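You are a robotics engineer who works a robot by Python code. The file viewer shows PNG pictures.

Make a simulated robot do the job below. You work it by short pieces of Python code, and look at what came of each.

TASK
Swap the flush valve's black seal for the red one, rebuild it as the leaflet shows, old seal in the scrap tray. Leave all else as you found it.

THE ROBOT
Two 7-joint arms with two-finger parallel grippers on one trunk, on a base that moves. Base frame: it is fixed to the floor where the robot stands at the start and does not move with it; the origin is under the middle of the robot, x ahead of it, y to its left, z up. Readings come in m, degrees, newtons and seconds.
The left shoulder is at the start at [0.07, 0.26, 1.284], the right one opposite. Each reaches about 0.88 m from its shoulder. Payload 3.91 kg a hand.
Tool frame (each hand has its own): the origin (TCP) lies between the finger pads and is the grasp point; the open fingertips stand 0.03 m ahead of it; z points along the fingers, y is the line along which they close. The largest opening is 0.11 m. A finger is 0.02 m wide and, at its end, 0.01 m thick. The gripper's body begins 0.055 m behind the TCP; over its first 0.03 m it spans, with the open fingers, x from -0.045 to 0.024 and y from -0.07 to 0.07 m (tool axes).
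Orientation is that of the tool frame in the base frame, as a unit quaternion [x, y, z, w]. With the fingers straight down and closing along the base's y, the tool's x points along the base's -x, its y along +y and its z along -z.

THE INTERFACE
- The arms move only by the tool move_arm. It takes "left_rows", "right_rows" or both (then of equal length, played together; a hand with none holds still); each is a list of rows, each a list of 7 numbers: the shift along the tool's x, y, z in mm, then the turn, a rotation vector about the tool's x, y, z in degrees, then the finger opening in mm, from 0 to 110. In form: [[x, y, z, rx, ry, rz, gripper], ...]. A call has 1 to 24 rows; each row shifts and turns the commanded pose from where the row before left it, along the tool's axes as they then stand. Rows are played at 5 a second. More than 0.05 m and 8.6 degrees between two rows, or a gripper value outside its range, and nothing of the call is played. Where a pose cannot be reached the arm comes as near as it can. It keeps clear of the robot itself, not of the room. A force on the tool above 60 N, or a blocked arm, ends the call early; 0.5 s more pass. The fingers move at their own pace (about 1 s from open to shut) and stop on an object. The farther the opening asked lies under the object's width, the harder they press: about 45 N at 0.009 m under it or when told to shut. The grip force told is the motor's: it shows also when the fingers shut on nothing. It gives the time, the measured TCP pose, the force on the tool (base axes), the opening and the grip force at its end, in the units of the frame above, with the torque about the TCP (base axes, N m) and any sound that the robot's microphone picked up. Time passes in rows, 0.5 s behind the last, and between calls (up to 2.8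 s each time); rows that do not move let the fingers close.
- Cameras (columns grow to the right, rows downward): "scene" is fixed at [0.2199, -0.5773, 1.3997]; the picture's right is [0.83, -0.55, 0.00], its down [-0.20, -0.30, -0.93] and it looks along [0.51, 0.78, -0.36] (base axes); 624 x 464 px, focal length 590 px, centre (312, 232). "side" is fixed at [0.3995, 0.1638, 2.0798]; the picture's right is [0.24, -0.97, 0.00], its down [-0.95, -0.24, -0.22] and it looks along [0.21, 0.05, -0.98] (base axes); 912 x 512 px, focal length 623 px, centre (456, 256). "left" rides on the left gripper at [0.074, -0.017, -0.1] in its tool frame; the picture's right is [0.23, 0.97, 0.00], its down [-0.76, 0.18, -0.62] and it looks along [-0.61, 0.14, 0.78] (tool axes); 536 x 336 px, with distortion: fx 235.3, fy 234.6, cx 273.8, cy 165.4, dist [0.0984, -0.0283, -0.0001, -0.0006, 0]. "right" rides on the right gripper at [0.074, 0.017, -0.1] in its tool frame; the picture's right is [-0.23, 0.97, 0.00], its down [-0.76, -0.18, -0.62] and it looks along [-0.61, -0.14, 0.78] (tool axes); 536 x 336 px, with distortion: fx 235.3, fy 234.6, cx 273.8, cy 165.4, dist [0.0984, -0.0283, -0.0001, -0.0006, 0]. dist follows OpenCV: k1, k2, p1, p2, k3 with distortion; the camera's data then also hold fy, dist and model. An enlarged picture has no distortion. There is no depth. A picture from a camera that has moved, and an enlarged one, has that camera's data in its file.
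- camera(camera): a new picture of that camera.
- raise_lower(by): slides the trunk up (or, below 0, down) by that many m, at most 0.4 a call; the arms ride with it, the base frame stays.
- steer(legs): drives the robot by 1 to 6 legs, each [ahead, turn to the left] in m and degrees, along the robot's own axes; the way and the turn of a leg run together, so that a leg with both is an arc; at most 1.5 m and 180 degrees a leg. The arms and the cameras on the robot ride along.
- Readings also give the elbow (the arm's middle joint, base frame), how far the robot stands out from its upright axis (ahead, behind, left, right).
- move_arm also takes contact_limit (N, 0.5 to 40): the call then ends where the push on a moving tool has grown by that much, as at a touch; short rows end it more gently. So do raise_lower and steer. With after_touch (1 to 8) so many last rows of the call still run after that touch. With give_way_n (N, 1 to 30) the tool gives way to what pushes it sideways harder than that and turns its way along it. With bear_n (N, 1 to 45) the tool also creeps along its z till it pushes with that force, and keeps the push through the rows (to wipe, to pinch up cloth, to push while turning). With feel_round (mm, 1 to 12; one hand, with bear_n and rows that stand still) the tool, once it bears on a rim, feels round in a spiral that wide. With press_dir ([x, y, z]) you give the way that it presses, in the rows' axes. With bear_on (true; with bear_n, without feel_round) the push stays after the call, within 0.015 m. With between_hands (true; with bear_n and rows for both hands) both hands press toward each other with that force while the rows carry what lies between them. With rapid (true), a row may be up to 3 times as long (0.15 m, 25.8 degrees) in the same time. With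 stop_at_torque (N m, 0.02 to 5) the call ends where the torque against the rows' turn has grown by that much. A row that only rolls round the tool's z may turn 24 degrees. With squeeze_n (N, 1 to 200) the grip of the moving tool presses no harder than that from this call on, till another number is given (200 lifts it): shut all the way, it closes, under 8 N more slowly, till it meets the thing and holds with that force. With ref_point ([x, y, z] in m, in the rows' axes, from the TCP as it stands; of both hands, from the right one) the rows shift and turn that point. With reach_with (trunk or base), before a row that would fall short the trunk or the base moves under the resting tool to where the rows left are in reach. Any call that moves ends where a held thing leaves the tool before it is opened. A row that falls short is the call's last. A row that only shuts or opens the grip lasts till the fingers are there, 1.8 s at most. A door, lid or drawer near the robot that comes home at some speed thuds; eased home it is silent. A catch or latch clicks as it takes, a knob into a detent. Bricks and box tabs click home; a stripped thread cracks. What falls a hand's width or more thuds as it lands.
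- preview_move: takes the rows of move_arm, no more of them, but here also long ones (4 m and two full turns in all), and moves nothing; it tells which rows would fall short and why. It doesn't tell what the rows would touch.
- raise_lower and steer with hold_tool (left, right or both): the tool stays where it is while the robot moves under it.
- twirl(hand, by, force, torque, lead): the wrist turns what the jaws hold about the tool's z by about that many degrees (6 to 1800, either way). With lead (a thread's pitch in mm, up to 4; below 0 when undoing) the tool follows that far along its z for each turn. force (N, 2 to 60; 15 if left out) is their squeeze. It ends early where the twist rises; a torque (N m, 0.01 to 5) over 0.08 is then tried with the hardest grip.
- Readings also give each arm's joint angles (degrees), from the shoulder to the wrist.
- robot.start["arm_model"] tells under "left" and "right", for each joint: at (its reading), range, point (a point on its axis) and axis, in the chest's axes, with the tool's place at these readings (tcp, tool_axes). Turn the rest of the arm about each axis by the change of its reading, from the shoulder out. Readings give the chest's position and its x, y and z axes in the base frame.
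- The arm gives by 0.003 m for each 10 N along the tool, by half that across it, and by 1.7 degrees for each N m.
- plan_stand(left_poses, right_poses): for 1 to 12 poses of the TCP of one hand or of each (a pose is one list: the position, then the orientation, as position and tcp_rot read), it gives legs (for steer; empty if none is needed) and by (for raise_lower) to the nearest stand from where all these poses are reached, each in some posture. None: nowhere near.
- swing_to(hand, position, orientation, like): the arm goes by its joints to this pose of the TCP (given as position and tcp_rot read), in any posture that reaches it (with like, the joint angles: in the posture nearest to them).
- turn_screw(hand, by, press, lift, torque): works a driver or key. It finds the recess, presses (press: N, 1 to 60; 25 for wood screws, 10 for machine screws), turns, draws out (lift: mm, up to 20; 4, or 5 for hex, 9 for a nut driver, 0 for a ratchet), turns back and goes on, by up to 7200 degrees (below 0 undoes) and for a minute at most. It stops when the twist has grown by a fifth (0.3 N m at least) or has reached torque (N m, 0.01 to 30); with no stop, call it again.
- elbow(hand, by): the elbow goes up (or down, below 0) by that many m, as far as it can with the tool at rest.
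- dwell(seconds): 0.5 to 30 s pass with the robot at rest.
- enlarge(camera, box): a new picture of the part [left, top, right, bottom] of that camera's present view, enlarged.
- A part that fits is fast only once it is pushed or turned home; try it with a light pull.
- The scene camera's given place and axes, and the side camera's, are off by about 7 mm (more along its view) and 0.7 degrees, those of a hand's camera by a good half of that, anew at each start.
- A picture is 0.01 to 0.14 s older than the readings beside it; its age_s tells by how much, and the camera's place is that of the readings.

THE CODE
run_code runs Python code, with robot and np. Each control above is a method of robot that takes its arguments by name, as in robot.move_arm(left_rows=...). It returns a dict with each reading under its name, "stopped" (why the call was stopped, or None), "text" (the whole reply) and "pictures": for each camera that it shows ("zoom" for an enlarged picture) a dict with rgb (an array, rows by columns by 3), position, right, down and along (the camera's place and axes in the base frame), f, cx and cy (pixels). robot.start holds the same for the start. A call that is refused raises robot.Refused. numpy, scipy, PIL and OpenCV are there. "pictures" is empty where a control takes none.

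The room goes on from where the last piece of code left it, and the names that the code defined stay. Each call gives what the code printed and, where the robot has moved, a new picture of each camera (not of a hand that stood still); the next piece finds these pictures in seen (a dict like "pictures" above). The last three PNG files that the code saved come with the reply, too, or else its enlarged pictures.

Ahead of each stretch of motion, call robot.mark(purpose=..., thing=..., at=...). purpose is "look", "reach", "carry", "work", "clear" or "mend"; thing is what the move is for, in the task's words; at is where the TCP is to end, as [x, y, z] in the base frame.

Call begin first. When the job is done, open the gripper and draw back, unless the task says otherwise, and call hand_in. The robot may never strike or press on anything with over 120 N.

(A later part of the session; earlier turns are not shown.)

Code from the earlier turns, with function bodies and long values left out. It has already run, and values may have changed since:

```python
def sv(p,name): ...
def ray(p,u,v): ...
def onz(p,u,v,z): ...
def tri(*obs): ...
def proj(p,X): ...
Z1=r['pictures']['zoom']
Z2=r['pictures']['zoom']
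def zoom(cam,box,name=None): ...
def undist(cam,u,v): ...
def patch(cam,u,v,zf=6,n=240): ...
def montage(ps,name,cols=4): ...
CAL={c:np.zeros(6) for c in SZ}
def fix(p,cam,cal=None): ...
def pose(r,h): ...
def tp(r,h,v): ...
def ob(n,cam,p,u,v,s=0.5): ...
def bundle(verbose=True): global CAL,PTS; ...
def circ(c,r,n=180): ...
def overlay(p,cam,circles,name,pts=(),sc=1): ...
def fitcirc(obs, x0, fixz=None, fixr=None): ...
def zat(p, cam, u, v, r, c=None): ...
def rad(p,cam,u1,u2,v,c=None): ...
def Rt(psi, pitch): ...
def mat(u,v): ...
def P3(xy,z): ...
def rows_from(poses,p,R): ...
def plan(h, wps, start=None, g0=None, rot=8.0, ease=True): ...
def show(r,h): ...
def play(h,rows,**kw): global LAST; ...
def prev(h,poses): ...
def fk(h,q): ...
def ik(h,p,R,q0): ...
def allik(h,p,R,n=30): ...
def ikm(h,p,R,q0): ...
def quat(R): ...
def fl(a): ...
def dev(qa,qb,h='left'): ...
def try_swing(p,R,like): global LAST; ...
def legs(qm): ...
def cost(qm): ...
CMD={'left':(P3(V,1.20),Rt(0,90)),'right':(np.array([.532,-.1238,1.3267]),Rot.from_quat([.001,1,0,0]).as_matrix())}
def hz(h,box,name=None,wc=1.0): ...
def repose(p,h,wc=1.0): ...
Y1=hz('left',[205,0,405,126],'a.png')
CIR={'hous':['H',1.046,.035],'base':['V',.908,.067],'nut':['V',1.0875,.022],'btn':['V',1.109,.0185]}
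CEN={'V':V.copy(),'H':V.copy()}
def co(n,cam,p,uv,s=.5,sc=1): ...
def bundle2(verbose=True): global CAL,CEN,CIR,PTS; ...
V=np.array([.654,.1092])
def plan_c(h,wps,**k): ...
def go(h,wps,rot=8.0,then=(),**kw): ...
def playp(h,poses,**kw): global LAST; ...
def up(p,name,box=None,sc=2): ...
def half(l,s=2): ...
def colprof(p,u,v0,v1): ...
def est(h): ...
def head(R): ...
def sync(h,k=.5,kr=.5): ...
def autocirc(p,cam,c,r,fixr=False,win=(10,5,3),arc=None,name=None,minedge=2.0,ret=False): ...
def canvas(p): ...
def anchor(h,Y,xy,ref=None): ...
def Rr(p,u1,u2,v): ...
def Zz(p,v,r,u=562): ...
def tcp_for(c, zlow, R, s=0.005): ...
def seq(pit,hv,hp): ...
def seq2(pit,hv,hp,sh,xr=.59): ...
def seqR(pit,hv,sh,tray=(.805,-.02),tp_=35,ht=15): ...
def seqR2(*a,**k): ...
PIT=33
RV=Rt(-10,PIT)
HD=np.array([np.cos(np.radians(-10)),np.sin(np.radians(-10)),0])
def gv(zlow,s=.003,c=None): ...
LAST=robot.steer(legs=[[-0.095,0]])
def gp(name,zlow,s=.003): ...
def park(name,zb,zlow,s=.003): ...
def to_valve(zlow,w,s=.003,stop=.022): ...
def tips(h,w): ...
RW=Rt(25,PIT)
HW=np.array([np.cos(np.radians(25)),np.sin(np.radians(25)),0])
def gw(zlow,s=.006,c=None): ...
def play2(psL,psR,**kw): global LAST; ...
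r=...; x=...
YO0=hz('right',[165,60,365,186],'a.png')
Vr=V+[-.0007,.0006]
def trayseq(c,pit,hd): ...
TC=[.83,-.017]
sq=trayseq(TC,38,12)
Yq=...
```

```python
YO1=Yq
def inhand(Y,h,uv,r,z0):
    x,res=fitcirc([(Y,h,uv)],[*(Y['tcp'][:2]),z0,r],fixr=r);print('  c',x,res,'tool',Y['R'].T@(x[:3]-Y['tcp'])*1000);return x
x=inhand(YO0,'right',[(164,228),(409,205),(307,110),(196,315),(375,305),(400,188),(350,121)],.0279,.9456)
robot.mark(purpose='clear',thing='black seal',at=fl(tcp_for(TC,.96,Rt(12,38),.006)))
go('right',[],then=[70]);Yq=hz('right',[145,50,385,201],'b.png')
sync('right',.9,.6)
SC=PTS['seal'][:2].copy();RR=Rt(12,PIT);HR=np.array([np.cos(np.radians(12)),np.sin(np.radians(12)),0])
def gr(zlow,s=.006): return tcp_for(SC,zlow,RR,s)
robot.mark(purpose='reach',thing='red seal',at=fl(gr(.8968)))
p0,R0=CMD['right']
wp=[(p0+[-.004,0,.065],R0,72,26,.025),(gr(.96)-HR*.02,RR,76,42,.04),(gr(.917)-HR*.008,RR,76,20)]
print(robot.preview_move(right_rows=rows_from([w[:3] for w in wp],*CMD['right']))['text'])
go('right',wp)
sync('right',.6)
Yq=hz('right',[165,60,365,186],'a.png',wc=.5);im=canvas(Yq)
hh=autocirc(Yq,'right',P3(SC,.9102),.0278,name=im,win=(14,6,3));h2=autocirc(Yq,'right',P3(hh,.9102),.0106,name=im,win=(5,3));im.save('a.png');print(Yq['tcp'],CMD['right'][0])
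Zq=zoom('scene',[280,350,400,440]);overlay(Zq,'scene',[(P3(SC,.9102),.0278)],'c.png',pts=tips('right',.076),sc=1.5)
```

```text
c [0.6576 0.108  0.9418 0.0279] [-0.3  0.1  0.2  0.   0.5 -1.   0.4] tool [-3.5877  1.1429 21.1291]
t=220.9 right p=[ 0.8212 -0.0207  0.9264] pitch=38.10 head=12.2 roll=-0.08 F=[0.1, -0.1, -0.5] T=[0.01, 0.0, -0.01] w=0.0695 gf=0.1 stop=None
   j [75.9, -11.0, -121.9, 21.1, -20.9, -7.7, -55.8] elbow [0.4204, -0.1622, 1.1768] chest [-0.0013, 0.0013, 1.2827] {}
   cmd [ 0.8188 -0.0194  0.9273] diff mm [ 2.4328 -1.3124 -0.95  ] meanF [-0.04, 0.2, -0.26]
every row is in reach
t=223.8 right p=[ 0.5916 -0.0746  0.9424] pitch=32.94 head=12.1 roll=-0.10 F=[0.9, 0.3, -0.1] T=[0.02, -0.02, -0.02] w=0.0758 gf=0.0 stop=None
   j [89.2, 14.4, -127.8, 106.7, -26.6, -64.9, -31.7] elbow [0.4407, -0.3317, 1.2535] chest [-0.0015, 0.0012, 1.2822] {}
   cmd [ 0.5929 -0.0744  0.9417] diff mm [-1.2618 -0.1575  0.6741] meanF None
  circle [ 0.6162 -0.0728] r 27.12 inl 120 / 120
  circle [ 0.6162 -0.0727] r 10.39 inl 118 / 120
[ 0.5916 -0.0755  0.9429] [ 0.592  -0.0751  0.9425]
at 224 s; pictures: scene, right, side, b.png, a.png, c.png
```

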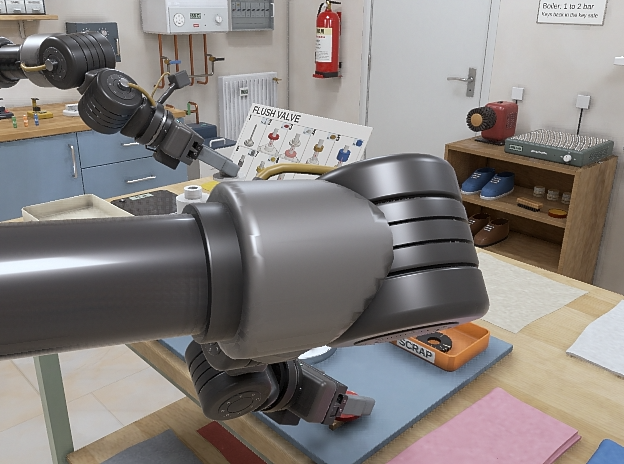

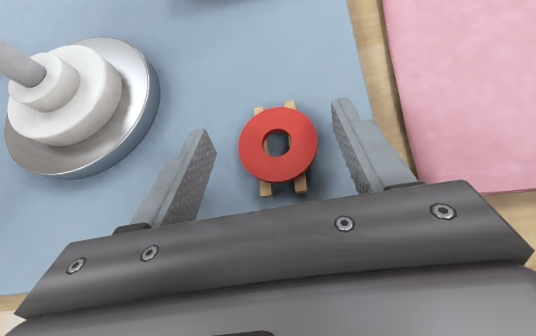

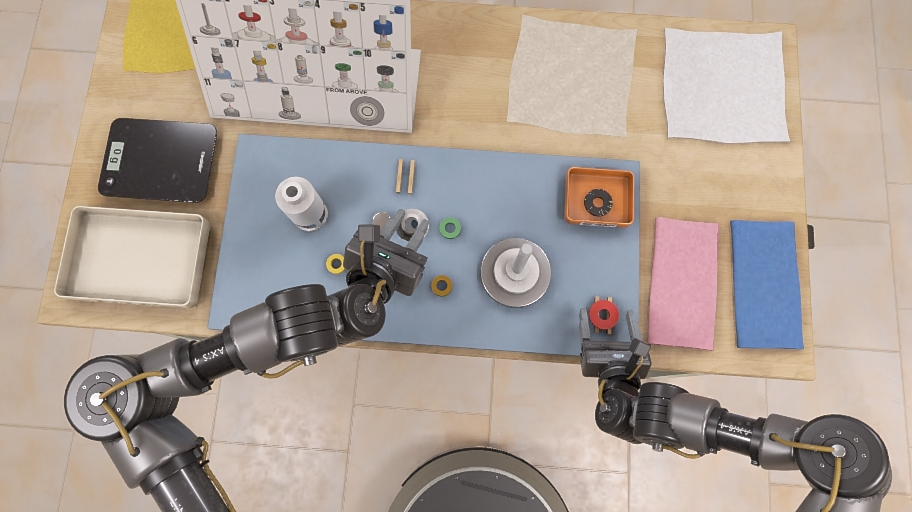

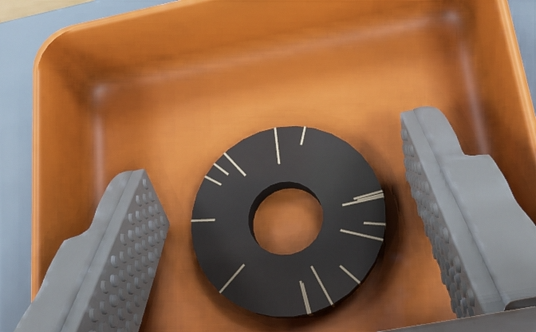

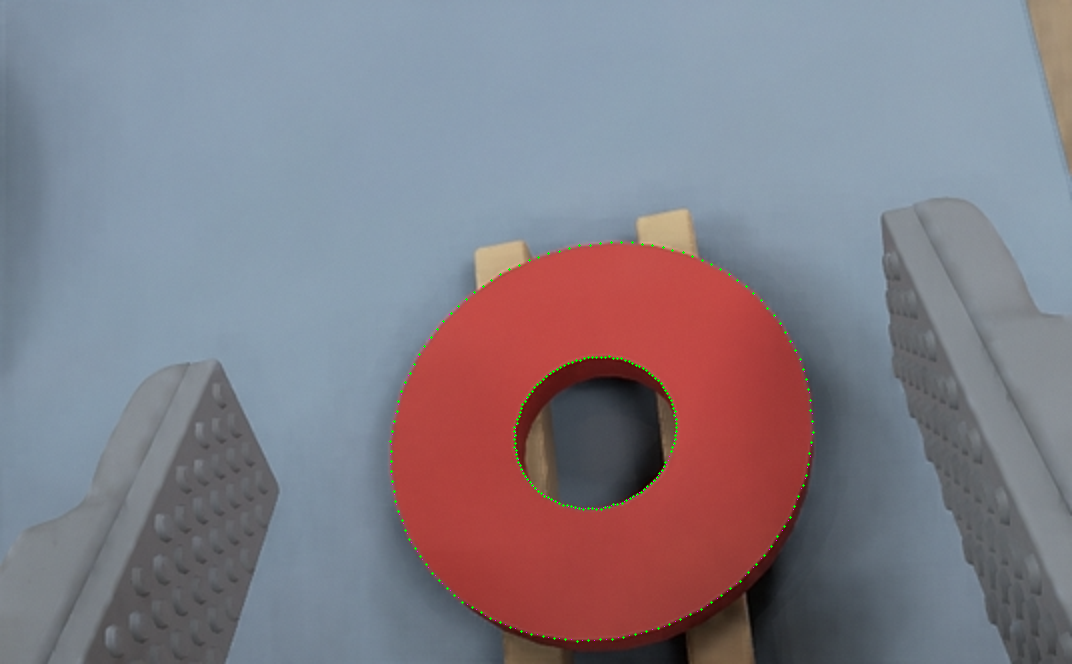

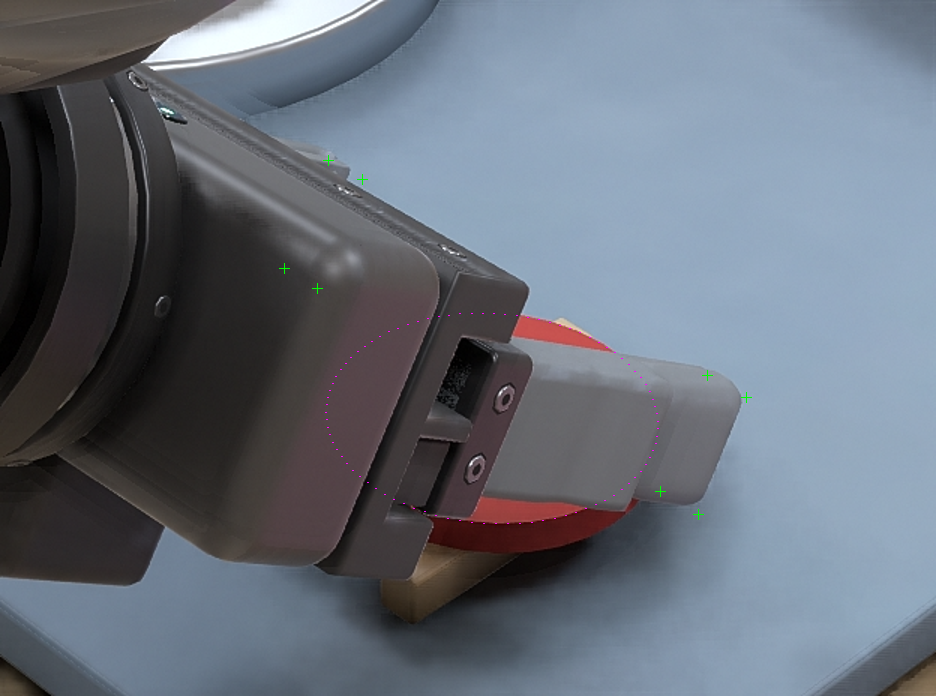

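```python
YRd=Yq
_,uv=autocirc(YRd,'right',P3(hh,.9102),.0271,win=(4,3),ret=True)
CEN['S']=SC.copy();CIR['red']=['S',.9102,.0278];CIR['black']=['V',.9456,.0279]
co('red','right',YRd,uv[::10],.3)
for Zx,cam in((Z2,'scene'),(Z1,'side')):
    _,uv=autocirc(Zx,cam,P3(SC,.9102),.0278,win=(4,2),ret=True);co('red',cam,Zx,uv[::8],.4)
_,uv=autocirc(Y1,'left',P3(SC,.9102),.0278,win=(3,2),ret=True);co('red','left',Y1,uv[::10],.5)
# fingertips of the right hand in its own camera (opening 76)
a,A=YRd['tcp'],YRd['R'];w2=LAST['right_gripper_width']/2
ob(a+A@[.01,-w2,.03],'right',YRd,217/2,358/2,.7);ob(a+A@[-.01,-w2,.03],'right',YRd,281/2,492/2,.7);ob(a+A@[.01,w2,.03],'right',YRd,880/2,212/2,.7)
old=(dict(CAL),dict(PTS),dict(CEN),{k:list(v) for k,v in CIR.items()})
del CIR['black']
bundle2()
x=inhand(YO0,'right',[(164,228),(409,205),(307,110),(196,315),(375,305),(400,188),(350,121)],.0279,.9456)
hh=autocirc(YRd,'right',P3(SC,.9102),.0278,win=(14,6,3))
```

```text
circle [ 0.6162 -0.0728] r 27.12 inl 120 / 120
  circle [ 0.6143 -0.0699] r 27.81 inl 119 / 120
  circle [ 0.6136 -0.0701] r 27.92 inl 108 / 120
  circle [ 0.6148 -0.0694] r 27.93 inl 112 / 120
scene [-0.4554 -0.2092  6.4202] [-0.4708  0.677  -0.5033]
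side [ 4.8597 -2.4824 -3.5778] [ 0.0076 -0.2553 -0.0375]
left [-3.976  -2.1555  3.3048] [ 0.1081  0.0694 -0.0723]
right [3.6324 0.2965 2.8253] [ 0.0089  0.0326 -0.0014]
mFL [0.8008 0.7253 0.8923]
mFR [ 0.9423 -0.0839  0.8923]
mNL [0.4069 0.6563 0.8922]
mNR [ 0.5491 -0.1531  0.8922]
r1f [0.8249 0.3854 0.9015]
r1n [0.7565 0.3734 0.9014]
r2f [0.8291 0.3617 0.9015]
r2n [0.7606 0.3495 0.9014]
s1n [ 0.5799 -0.0644  0.9014]
s2f [ 0.6513 -0.0765  0.9015]
s2n [ 0.584  -0.0884  0.9014]
seal [ 0.6151 -0.0707  0.9086]
{'V': array([0.6547, 0.109 ]), 'H': array([0.6551, 0.1094]), 'S': array([ 0.6151, -0.0708])} {'hous': array([1.0448, 0.0352]), 'base': array([0.9058, 0.0674]), 'nut': array([1.0864, 0.0223]), 'btn': array([1.1079, 0.0187]), 'red': array([0.9085, 0.0279])}
left [0.1018 0.1077 0.1611] [ 0.0045  0.0355 -0.0498]
left [ 0.1314 -0.125  -0.3642] [0.0052 0.0155 0.0438]
right [-0.0905 -0.0043  0.0456] [-0.0022 -0.0202 -0.0232]
right [-0.6668  0.4626 -0.5289] [-0.025  -0.0537 -0.0033]
rms 0.6015447783190526 2.1620336642155027
  c [0.6555 0.1078 0.9437 0.0279] [-0.3  0.1  0.2  0.   0.5 -1.   0.4] tool [-3.0762  0.3606 18.4174]
  circle [ 0.6149 -0.072 ] r 27.48 inl 120 / 120
at 224 s; pictures: none, as the robot has not moved
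```

```python
cr=CAL['right'].copy();CAL,PTS,CEN,CIR=old;CAL['right']=cr
anchor('right',YRd,hh[:2]+[0,.0003],ref=SC)
go('right',[(gr(.907),RR,72,12),(gr(.8970),RR,70,6)],then=[0,0],squeeze_n=15)
YRd1=hz('right',[165,60,365,186],'a.png');im=canvas(YRd1)
h1=autocirc(YRd1,'right',P3(SC,.9102),.0275,name=im,win=(14,6,3));h2=autocirc(YRd1,'right',P3(h1,.9102),.0105,name=im,win=(5,3));im.save('a.png');print(YRd1['R'].T@(P3(h2,.9102)-YRd1['tcp'])*1000)
Zq=zoom('scene',[280,350,400,440],'b.png')
```

```text
t=227.2 right p=[ 0.6029 -0.0725  0.923 ] pitch=33.21 head=12.0 roll=-0.03 F=[0.0, 0.5, -0.8] T=[0.03, 0.01, 0.04] w=0.0554 gf=12.7 stop=None
   j [86.4, 14.0, -129.0, 101.9, -19.2, -63.2, -38.6] elbow [0.44, -0.3298, 1.2383] chest [-0.0008, -0.001, 1.2829] {}
   cmd [ 0.6007 -0.0728  0.9217] diff mm [2.213  0.2792 1.2741] meanF [-0.31, 0.36, 0.3]
  circle [ 0.6146 -0.0716] r 27.83 inl 76 / 120
  circle [ 0.6147 -0.0713] r 10.63 inl 113 / 120
[-3.2369  0.8454 17.1079]
at 227 s; pictures: scene, right, side, a.png, b.png
```

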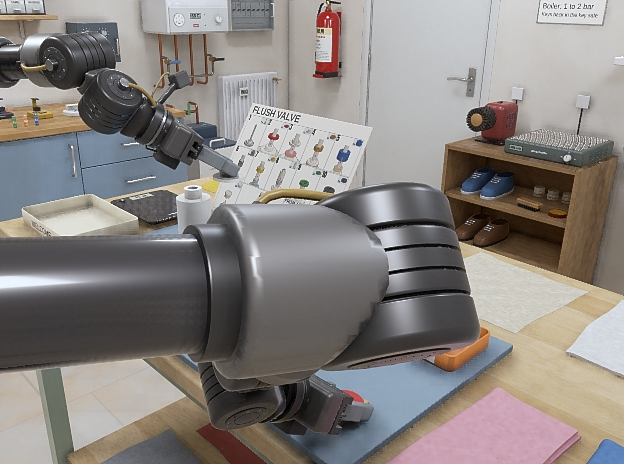

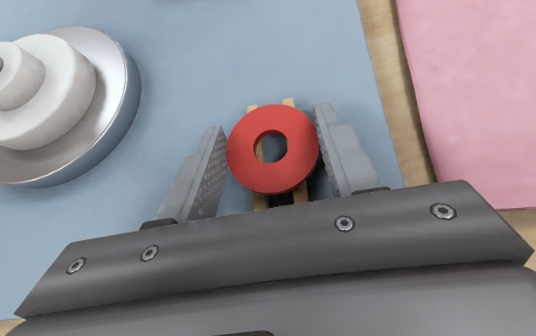

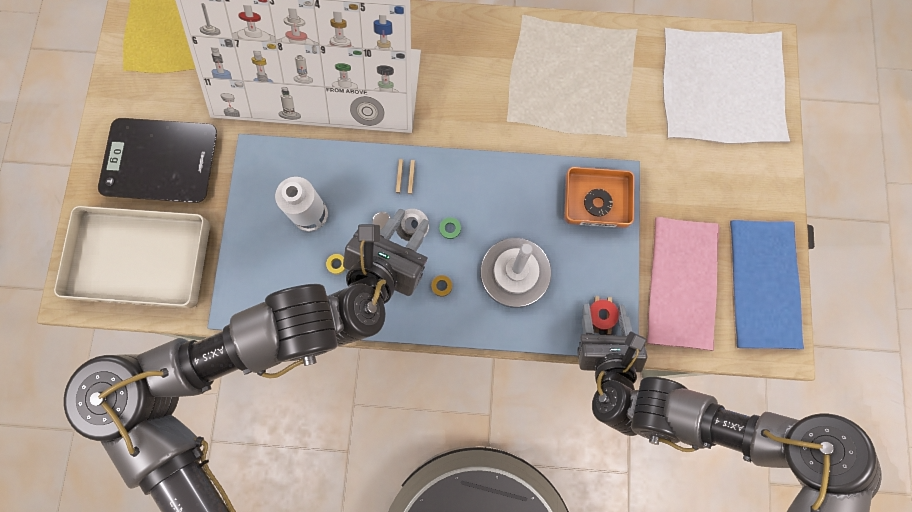

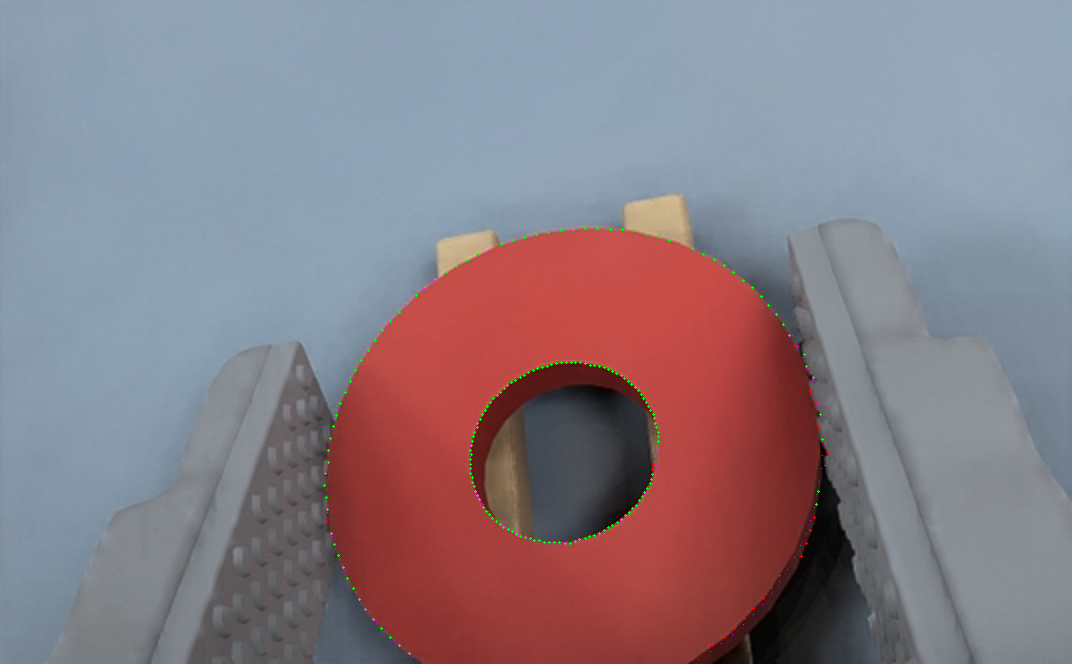

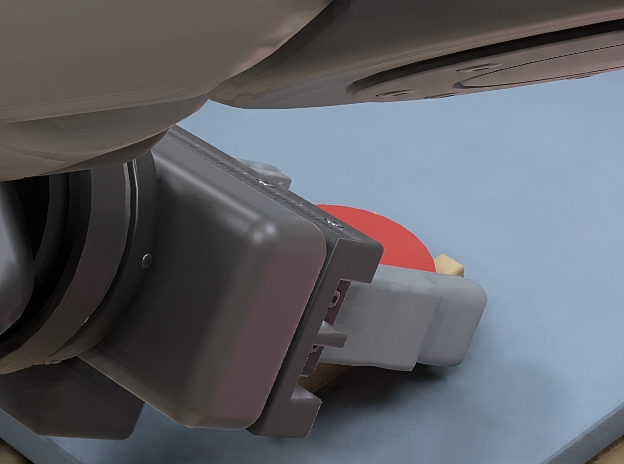

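```python
IH={'red':np.array([-.0032,.0003,.0171])}
def over(name,ztop,R,c=None): return P3(V if c is None else c,ztop)-R@IH[name]
sync('right',.7,.5)
robot.mark(purpose='carry',thing='red seal',at=fl(over('red',.946,RW)))
p0,R0=CMD['right']
wp=[(p0+[0,0,.02],R0,0,12),(P3([.605,-.03],1.11),Rt(16,PIT),0,42,.06),(over('red',1.135,RW)+[-.003,-.01,0],RW,0,35,.025),(over('red',1.111,RW),RW,0,12)]
print(robot.preview_move(right_rows=rows_from([w[:3] for w in wp],*CMD['right']))['text'])
go('right',wp,squeeze_n=25)
sync('right',.5)
Yq=hz('right',[215,100,335,175],'a.png');up(Yq,'a.png');print(Yq['tcp'])
Yl=hz('left',[430,105,536,205],'b.png');Zq=zoom('side',[470,210,622,295],'c.png')
```

```text
every row is in reach
t=230.2 right p=[0.6416 0.1047 1.1226] pitch=33.18 head=24.8 roll=0.18 F=[-0.1, -0.1, -0.3] T=[0.01, -0.03, 0.01] w=0.0548 gf=27.0 stop=None
   j [96.9, -0.1, -99.7, 87.7, -49.7, -42.1, -37.6] elbow [0.4437, -0.2264, 1.3266] chest [-0.0022, 0.001, 1.2852] {}
   cmd [0.6425 0.1041 1.123 ] diff mm [-0.8552  0.5524 -0.3971] meanF None
[0.6424 0.1041 1.1229]
at 230 s; pictures: scene, right, side, a.png, b.png, c.png
```

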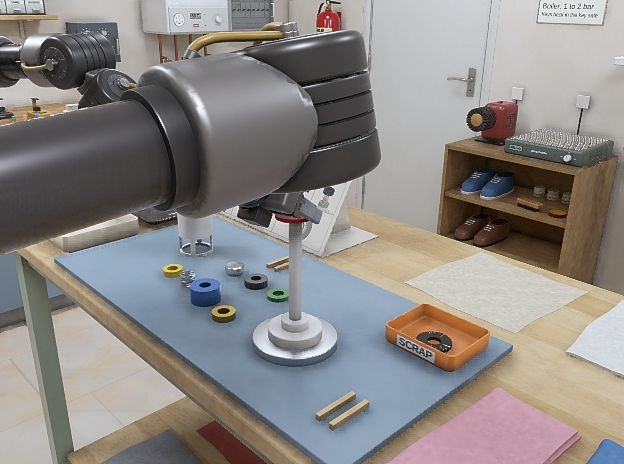

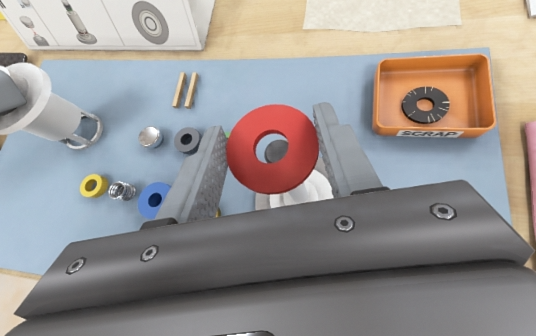

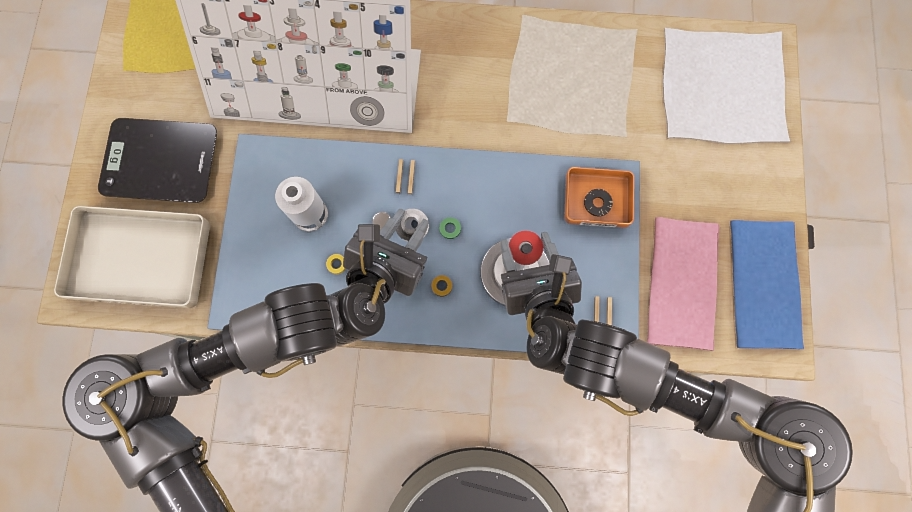

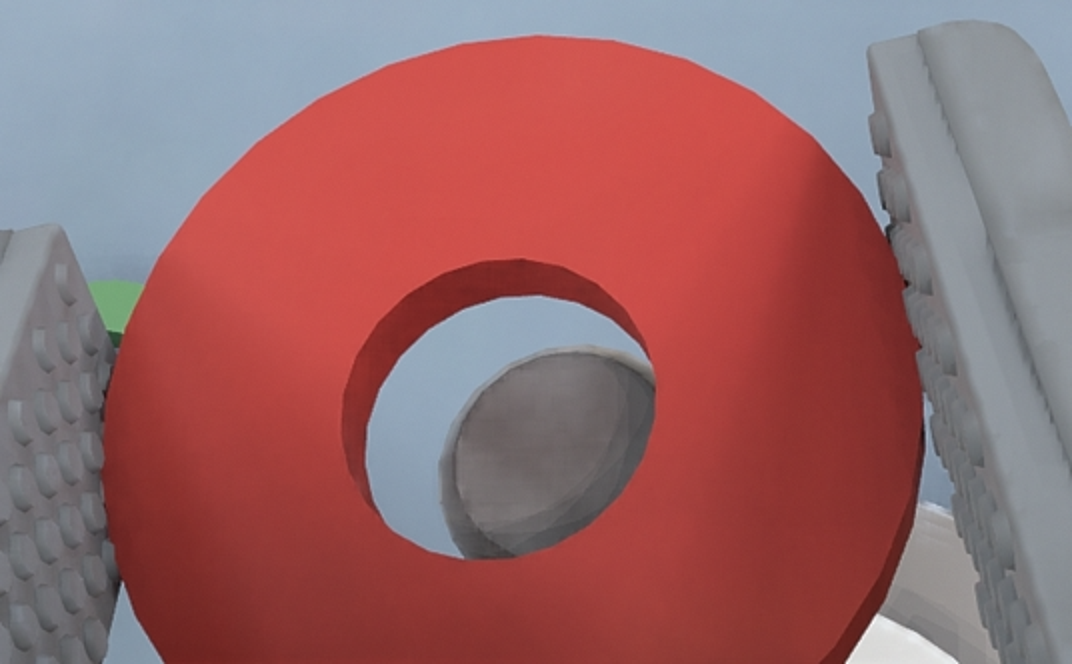

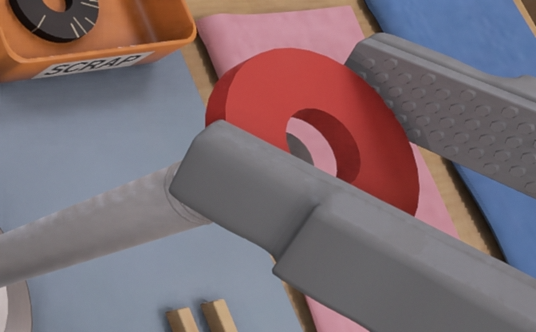

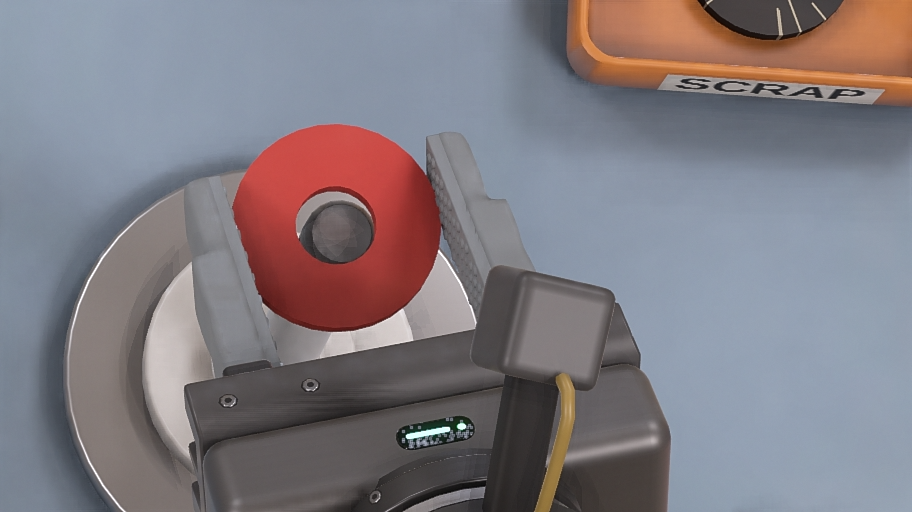

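```python
im=canvas(Zq)
a=autocirc(Zq,'side',P3(V,1.111),.0278,name=im,win=(12,5,3));b=autocirc(Zq,'side',P3(a,1.111),.0106,name=im,win=(3,2));t=autocirc(Zq,'side',P3(V,1.0995),.008,name=im,win=(4,2));im.crop((400,200,1000,700)).save('b.png')
print('side: seal-stem mm',(a[:2]-t[:2])*1000)
im=canvas(Yq)
b2=autocirc(Yq,'right',P3(V,1.111),.0106,name=im,win=(12,5,3))
t2,r=fitcirc([(Yq,'right',half([(455,460),(470,405),(520,365),(585,349),(640,368),(465,515),(500,553)]))],[.654,.109,1.0995,.008],fixz=1.0995);print(t2,r);im.save('a.png')
print('hand: seal-stem mm',(b2[:2]-t2[:2])*1000)
```

```text
circle [0.6527 0.1116] r 28.34 inl 69 / 120
  circle [0.6526 0.1115] r 10.12 inl 82 / 120
  circle [0.6546 0.1086] r 8.22 inl 83 / 120
side: seal-stem mm [-1.893   3.0334]
  circle [0.6537 0.109 ] r 10.63 inl 114 / 120
[0.655  0.1063 1.0995 0.0084] [-0.1  0.2 -0.1  0.1 -0.   0.   0. ]
hand: seal-stem mm [-1.2995  2.6242]
at 230 s; pictures: b.png, a.png
```

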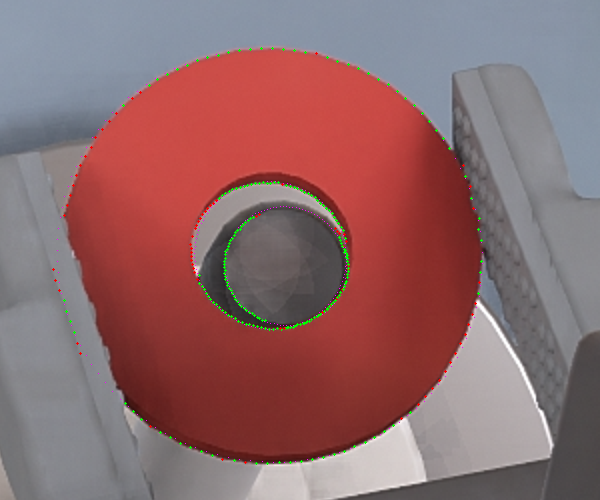

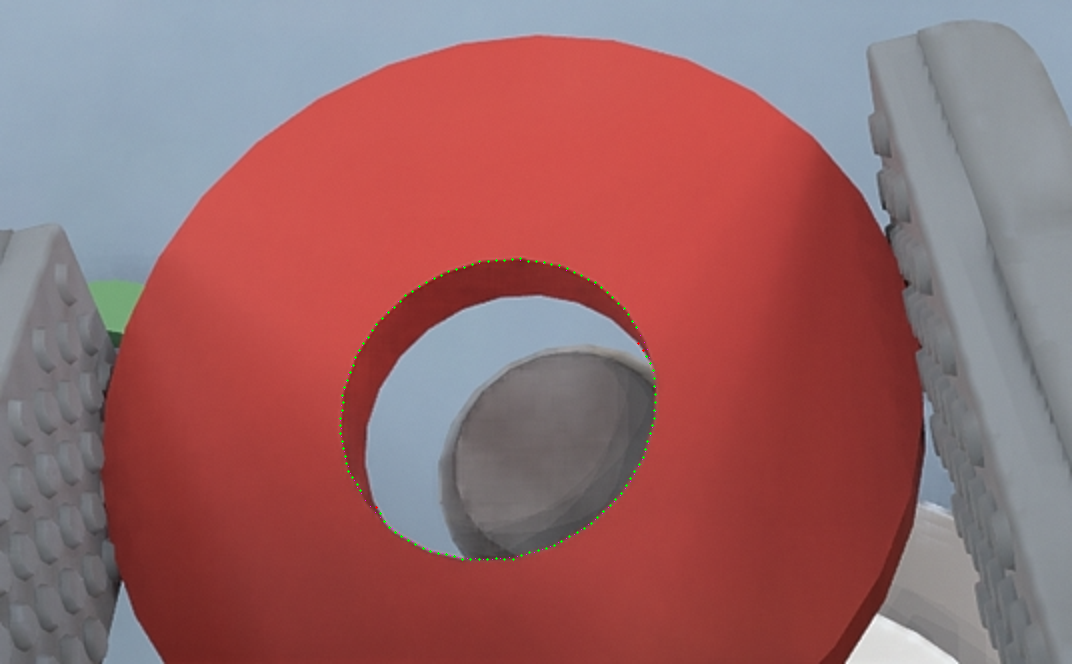

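```python
p0,R0=CMD['right'];p1=p0+[.0014,-.0028,0]
go('right',[(p1-[0,0,.002],RW,0,3),(p1-[0,0,.028],RW,0,4)],contact_limit=8)
Yq=hz('right',[215,100,335,175],'a.png');Zq=zoom('side',[470,210,622,295],'c.png')
```

```text
t=232.3 right p=[0.6438 0.1035 1.0954] pitch=32.82 head=25.0 roll=-0.05 F=[0.5, 0.2, 0.0] T=[-0.03, 0.02, 0.0] w=0.0548 gf=26.9 stop=None
   j [95.7, 0.1, -103.2, 87.8, -45.2, -43.2, -38.5] elbow [0.443, -0.2296, 1.3127] chest [-0.0011, 0.0012, 1.2815] {}
   cmd [0.6438 0.1013 1.095 ] diff mm [-0.0299  2.2013  0.4347] meanF None
at 232 s; pictures: scene, right, side, a.png, c.png
```

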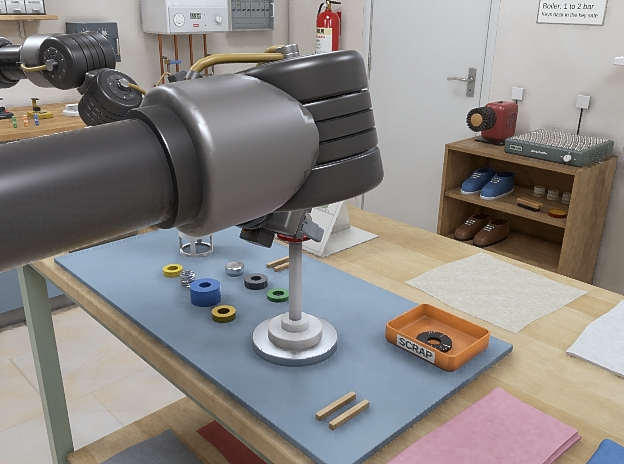

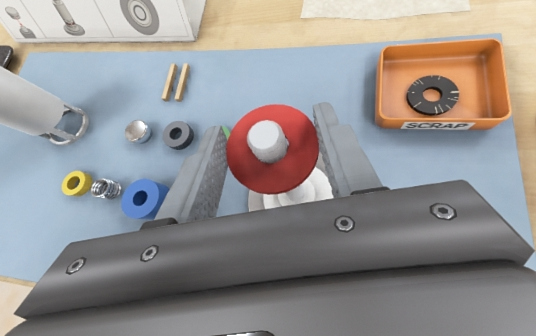

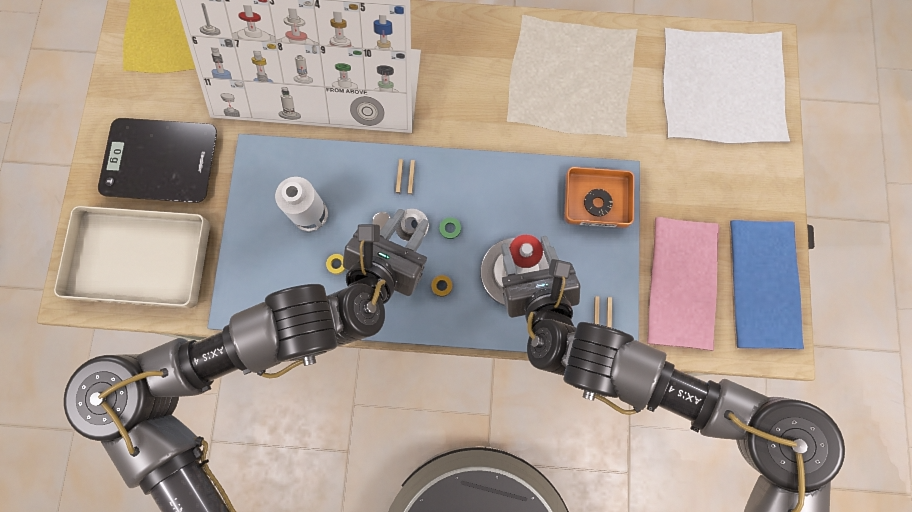

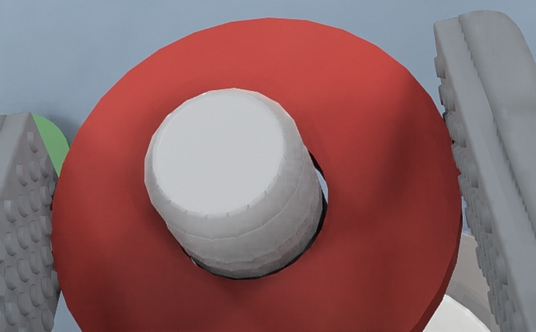

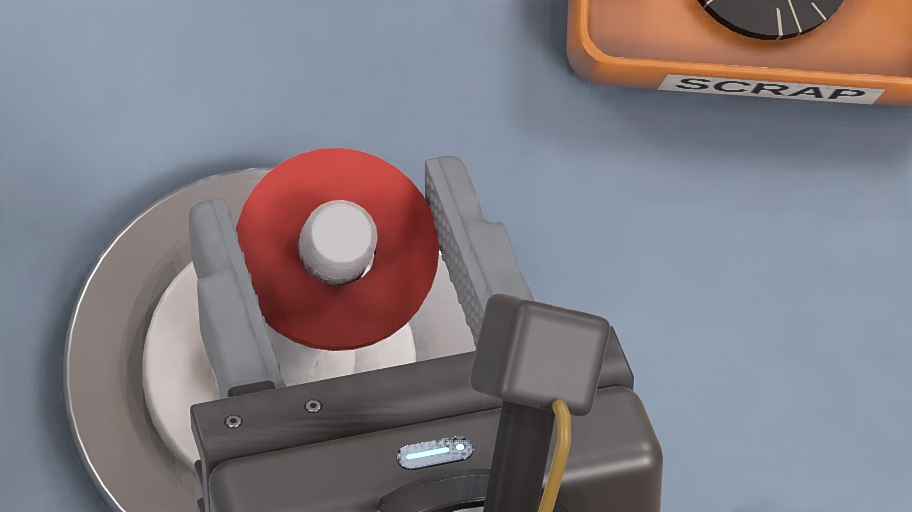

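```python
p0,R0=CMD['right'];zs=over('red',.9461,RW)[2]
pb=P3(p0[:2]+[.0003,.0011],zs)
go('right',[(pb+[0,0,.007],RW,0,13)])
if not LAST['stopped']:
    go('right',[(pb-[0,0,.003],RW,0,2)],contact_limit=5)
Yq=hz('right',[165,60,365,186],'a.png');Yl=hz('left',[320,140,430,220],'b.png')
```

```text
t=235.0 right p=[0.6454 0.1044 0.9648] pitch=32.82 head=25.0 roll=-0.05 F=[-0.8, -0.1, 0.8] T=[-0.01, 0.02, -0.01] w=0.0548 gf=26.3 stop=None
   j [84.3, -2.3, -116.1, 79.8, -23.5, -46.5, -49.9] elbow [0.4424, -0.2181, 1.228] chest [-0.0012, 0.0009, 1.2816] {}
   cmd [0.6441 0.1024 0.9651] diff mm [ 1.2701  2.0013 -0.2971] meanF None
t=236.4 right p=[0.6453 0.1038 0.9571] pitch=32.43 head=25.0 roll=-0.12 F=[-0.6, -0.8, 3.0] T=[0.03, -0.09, 0.0] w=0.0548 gf=26.1 stop=None
   j [83.6, -2.6, -117.2, 79.0, -21.6, -46.5, -50.7] elbow [0.439, -0.2148, 1.2235] chest [-0.0027, -0.0007, 1.2819] {}
   cmd [0.6441 0.1024 0.9551] diff mm [1.1701 1.4013 2.0029] meanF None
at 236 s; pictures: scene, right, side, a.png, b.png
```

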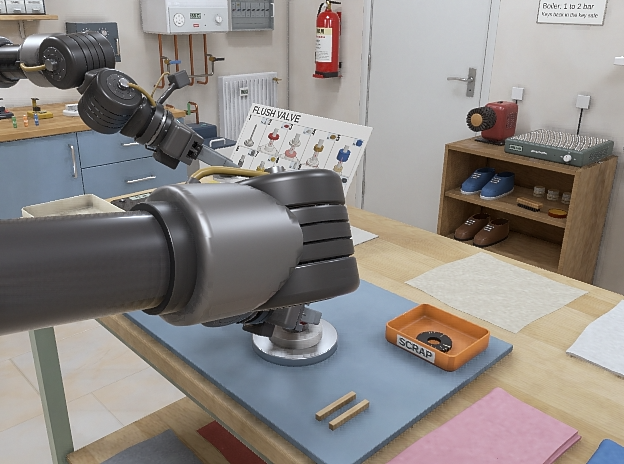

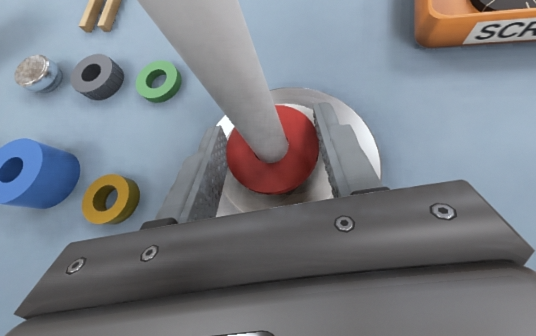

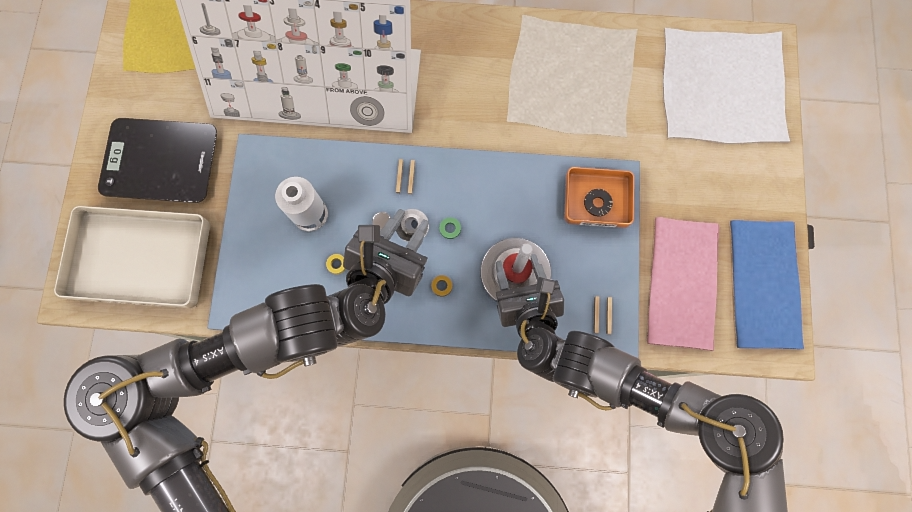

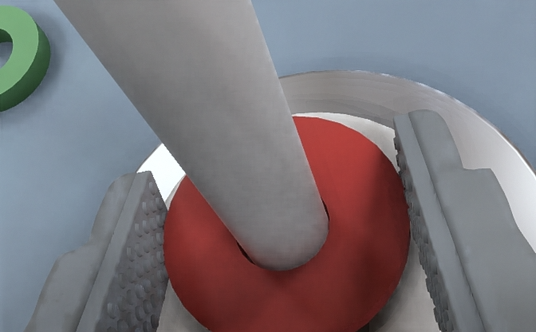

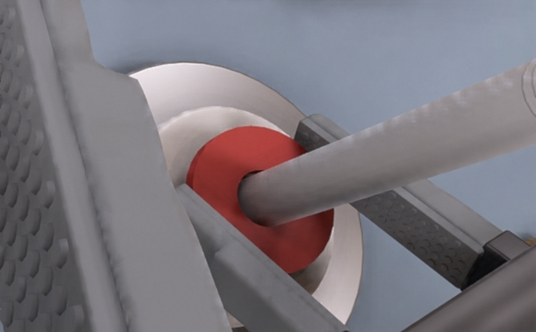

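```python
sync('left',.5)
Yq=hz('left',[215,100,335,175]);dz=.9765-.960
c0=Yq['tcp']+HD*.0165;a=autocirc(Yq,'left',P3(c0,Yq['tcp'][2]-dz),.0106,win=(12,5,3),name='a.png')
IH['disc']=Yq['R'].T@(P3(a,Yq['tcp'][2]-dz)-Yq['tcp']);print(IH['disc']*1000)
robot.mark(purpose='clear',thing='red seal',at=[.48,-.2,1.3])
p0,R0=CMD['right']
go('right',[(p0+[0,0,.0015],RW,0,2)],then=[74])
p0,R0=CMD['right']
psR=plan_c('right',[(p0-HW*.065+[0,0,.015],RW,76,22,.025),(np.array([.53,-.09,1.1]),Rt(20,50),80,42,.08),(np.array([.48,-.2,1.3]),Rt(15,75),80,42)])
psL=[(*CMD['left'],0)]*7+plan_c('left',[(over('disc',1.132,RV)+[0,.012,0],RV,0,35,.02),(over('disc',1.118,RV),RV,0,10)])
print(len(psL),len(psR),robot.preview_move(right_rows=rows_from(psR,*CMD['right']))['text'])
robot.mark(purpose='carry',thing='white retaining disc',at=fl(over('disc',.961,RV)))
play2(psL,psR)
sync('left',.5)
Yq=hz('left',[215,100,335,175]);up(Yq,'a.png');Zq=zoom('side',[470,210,622,295],'b.png');Zs=zoom('scene',[235,185,365,365],'c.png')
```

```text
circle [0.6407 0.297 ] r 10.76 inl 113 / 120
[-4.5397 -0.0293 23.3519]
t=237.3 right p=[0.6456 0.1046 0.9561] pitch=32.99 head=25.0 roll=0.02 F=[0.3, 1.2, -0.4] T=[-0.02, 0.03, -0.01] w=0.0741 gf=0.0 stop=None
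   j [83.6, -2.7, -116.9, 78.8, -22.3, -46.2, -50.6] elbow [0.441, -0.2143, 1.2269] chest [-0.0019, 0.0003, 1.2821] {}
   cmd [0.6441 0.1024 0.9566] diff mm [ 1.4701  2.2013 -0.4971] meanF None
15 15 every row is in reach
t=241.3 left p=[0.6379 0.1118 1.1348] pitch=32.91 head=-9.8 roll=-0.08 F=[-0.1, 0.1, -0.6] T=[0.0, 0.02, -0.02] w=0.0304 gf=17.0 stop=None
   j [95.0, 25.0, -91.8, 110.5, -69.7, -50.2, -23.0] elbow [0.4201, 0.3927, 1.3131] chest [-0.0026, -0.0001, 1.2841] {}
   diff [ 0.7572 -0.3426  0.2744]
t=241.3 right p=[ 0.48   -0.1994  1.299 ] pitch=74.82 head=15.1 roll=0.04 F=[0.9, 0.0, -0.2] T=[0.03, -0.02, -0.02] w=0.0799 gf=0.1 stop=None
   j [144.4, 29.9, -113.9, 114.3, -69.0, 30.2, -20.7] elbow [0.2795, -0.4236, 1.5543] chest [-0.0026, -0.0001, 1.2841] {}
   diff [ 0.   0.6 -1. ]
at 241 s; pictures: scene, right, left, side, a.png, b.png, c.png
```

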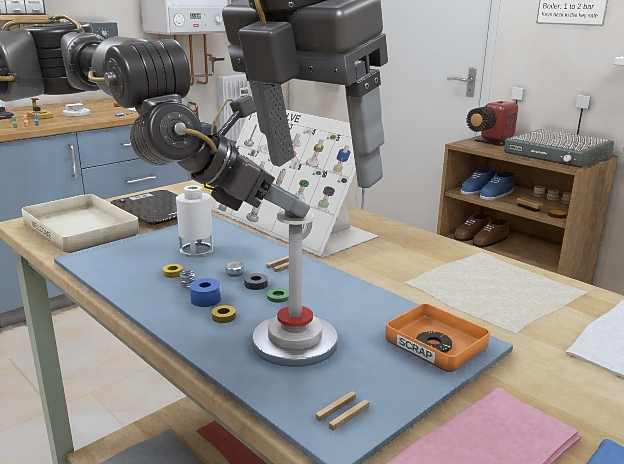

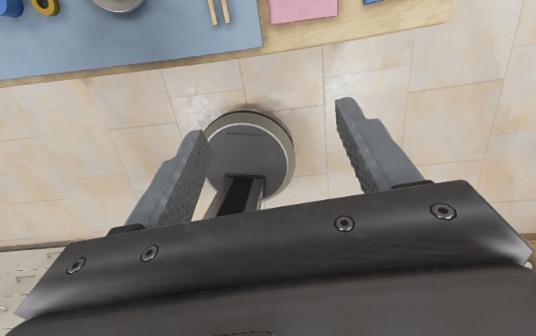

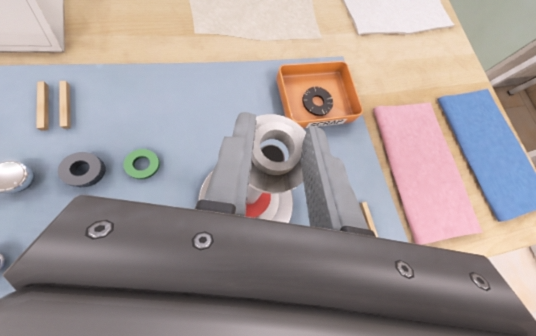

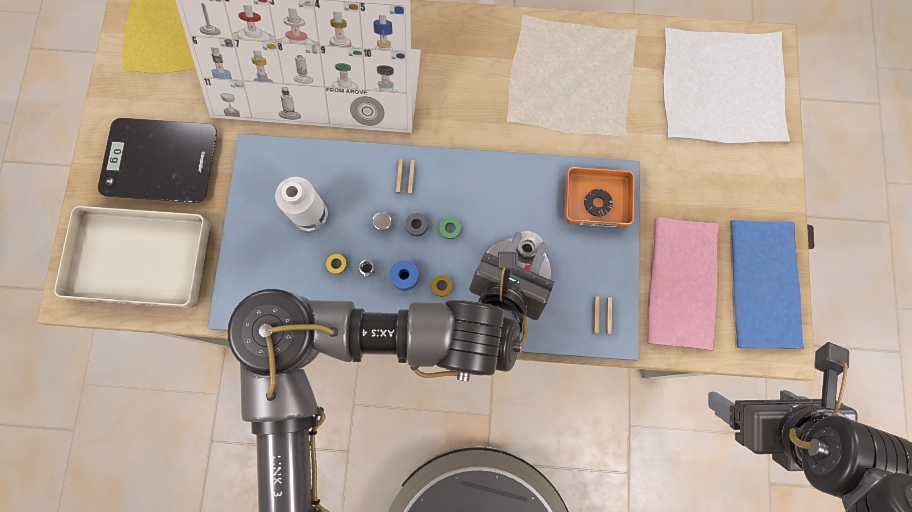

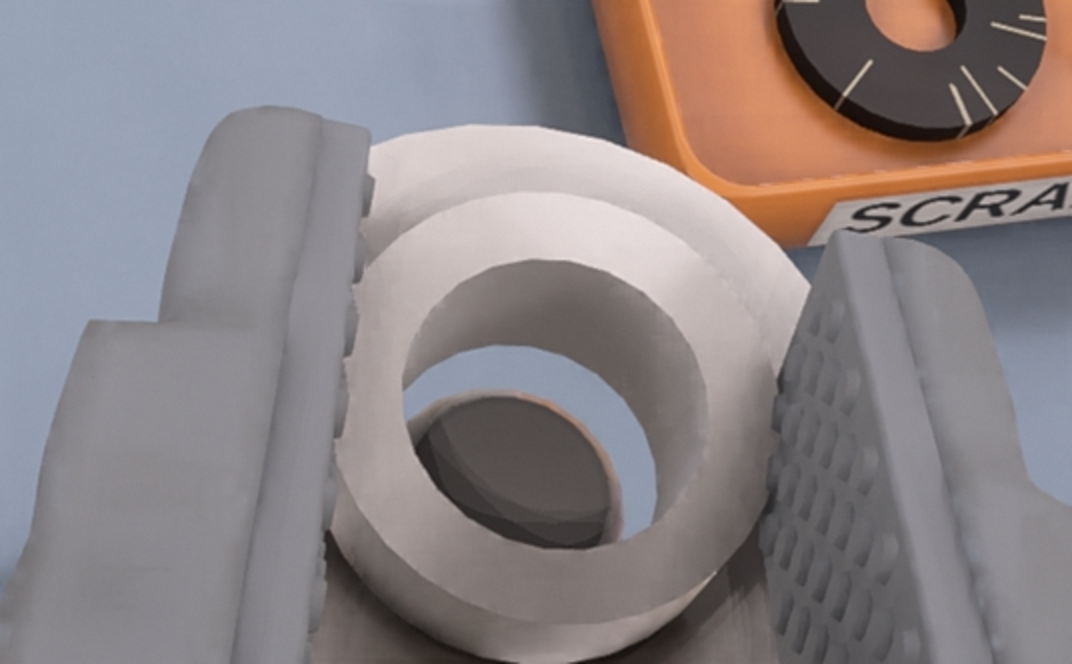

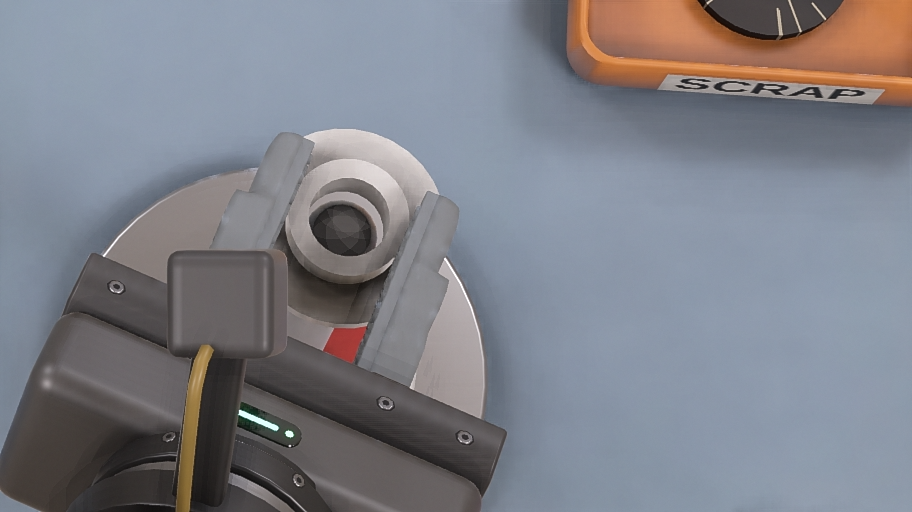

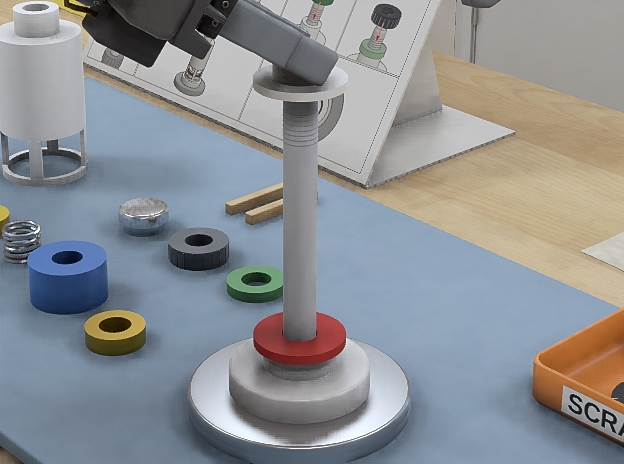

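```python
TS=np.array([.6546,.1086])
def sidecheck(ztop,r,rh=.0106,arc=None):
    Z=zoom('side',[470,210,622,295]);im=canvas(Z)
    a=autocirc(Z,'side',P3(TS,ztop),r,name=im,win=(8,4,2),arc=arc);b=autocirc(Z,'side',P3(a,ztop),rh,name=im,win=(2.5,2));im.crop((400,200,1000,700)).save('b.png')
    print('side offs mm outer',(a[:2]-TS)*1000,'hole',(b[:2]-TS)*1000);return a[:2]-TS,b[:2]-TS
def handcheck(ztop,rh=.0106,Y=None,arc=None):
    Y=Y or hz('left',[215,100,335,175]);im=canvas(Y)
    b=autocirc(Y,'left',P3(V,ztop),rh,name=im,win=(14,5,3))
    t=autocirc(Y,'left',P3(V,1.0995),.0082,fixr=True,name=im,win=(14,6,3),arc=arc or[(-75,55)]);im.save('a.png')
    print('hand offs mm',(b[:2]-t[:2])*1000);return b[:2]-t[:2]
sidecheck(1.118,.016);handcheck(1.118)
```

```text
circle [0.6545 0.1089] r 15.97 inl 103 / 120
  circle [0.6545 0.1089] r 10.67 inl 110 / 120
side offs mm outer [-0.0902  0.3367] hole [-0.0764  0.3261]
  circle [0.6542 0.1092] r 10.73 inl 110 / 120
  circle [0.654  0.1092] r 8.2 inl 44 / 44
hand offs mm [ 0.1935 -0.0611]
at 241 s; pictures: b.png, a.png
```

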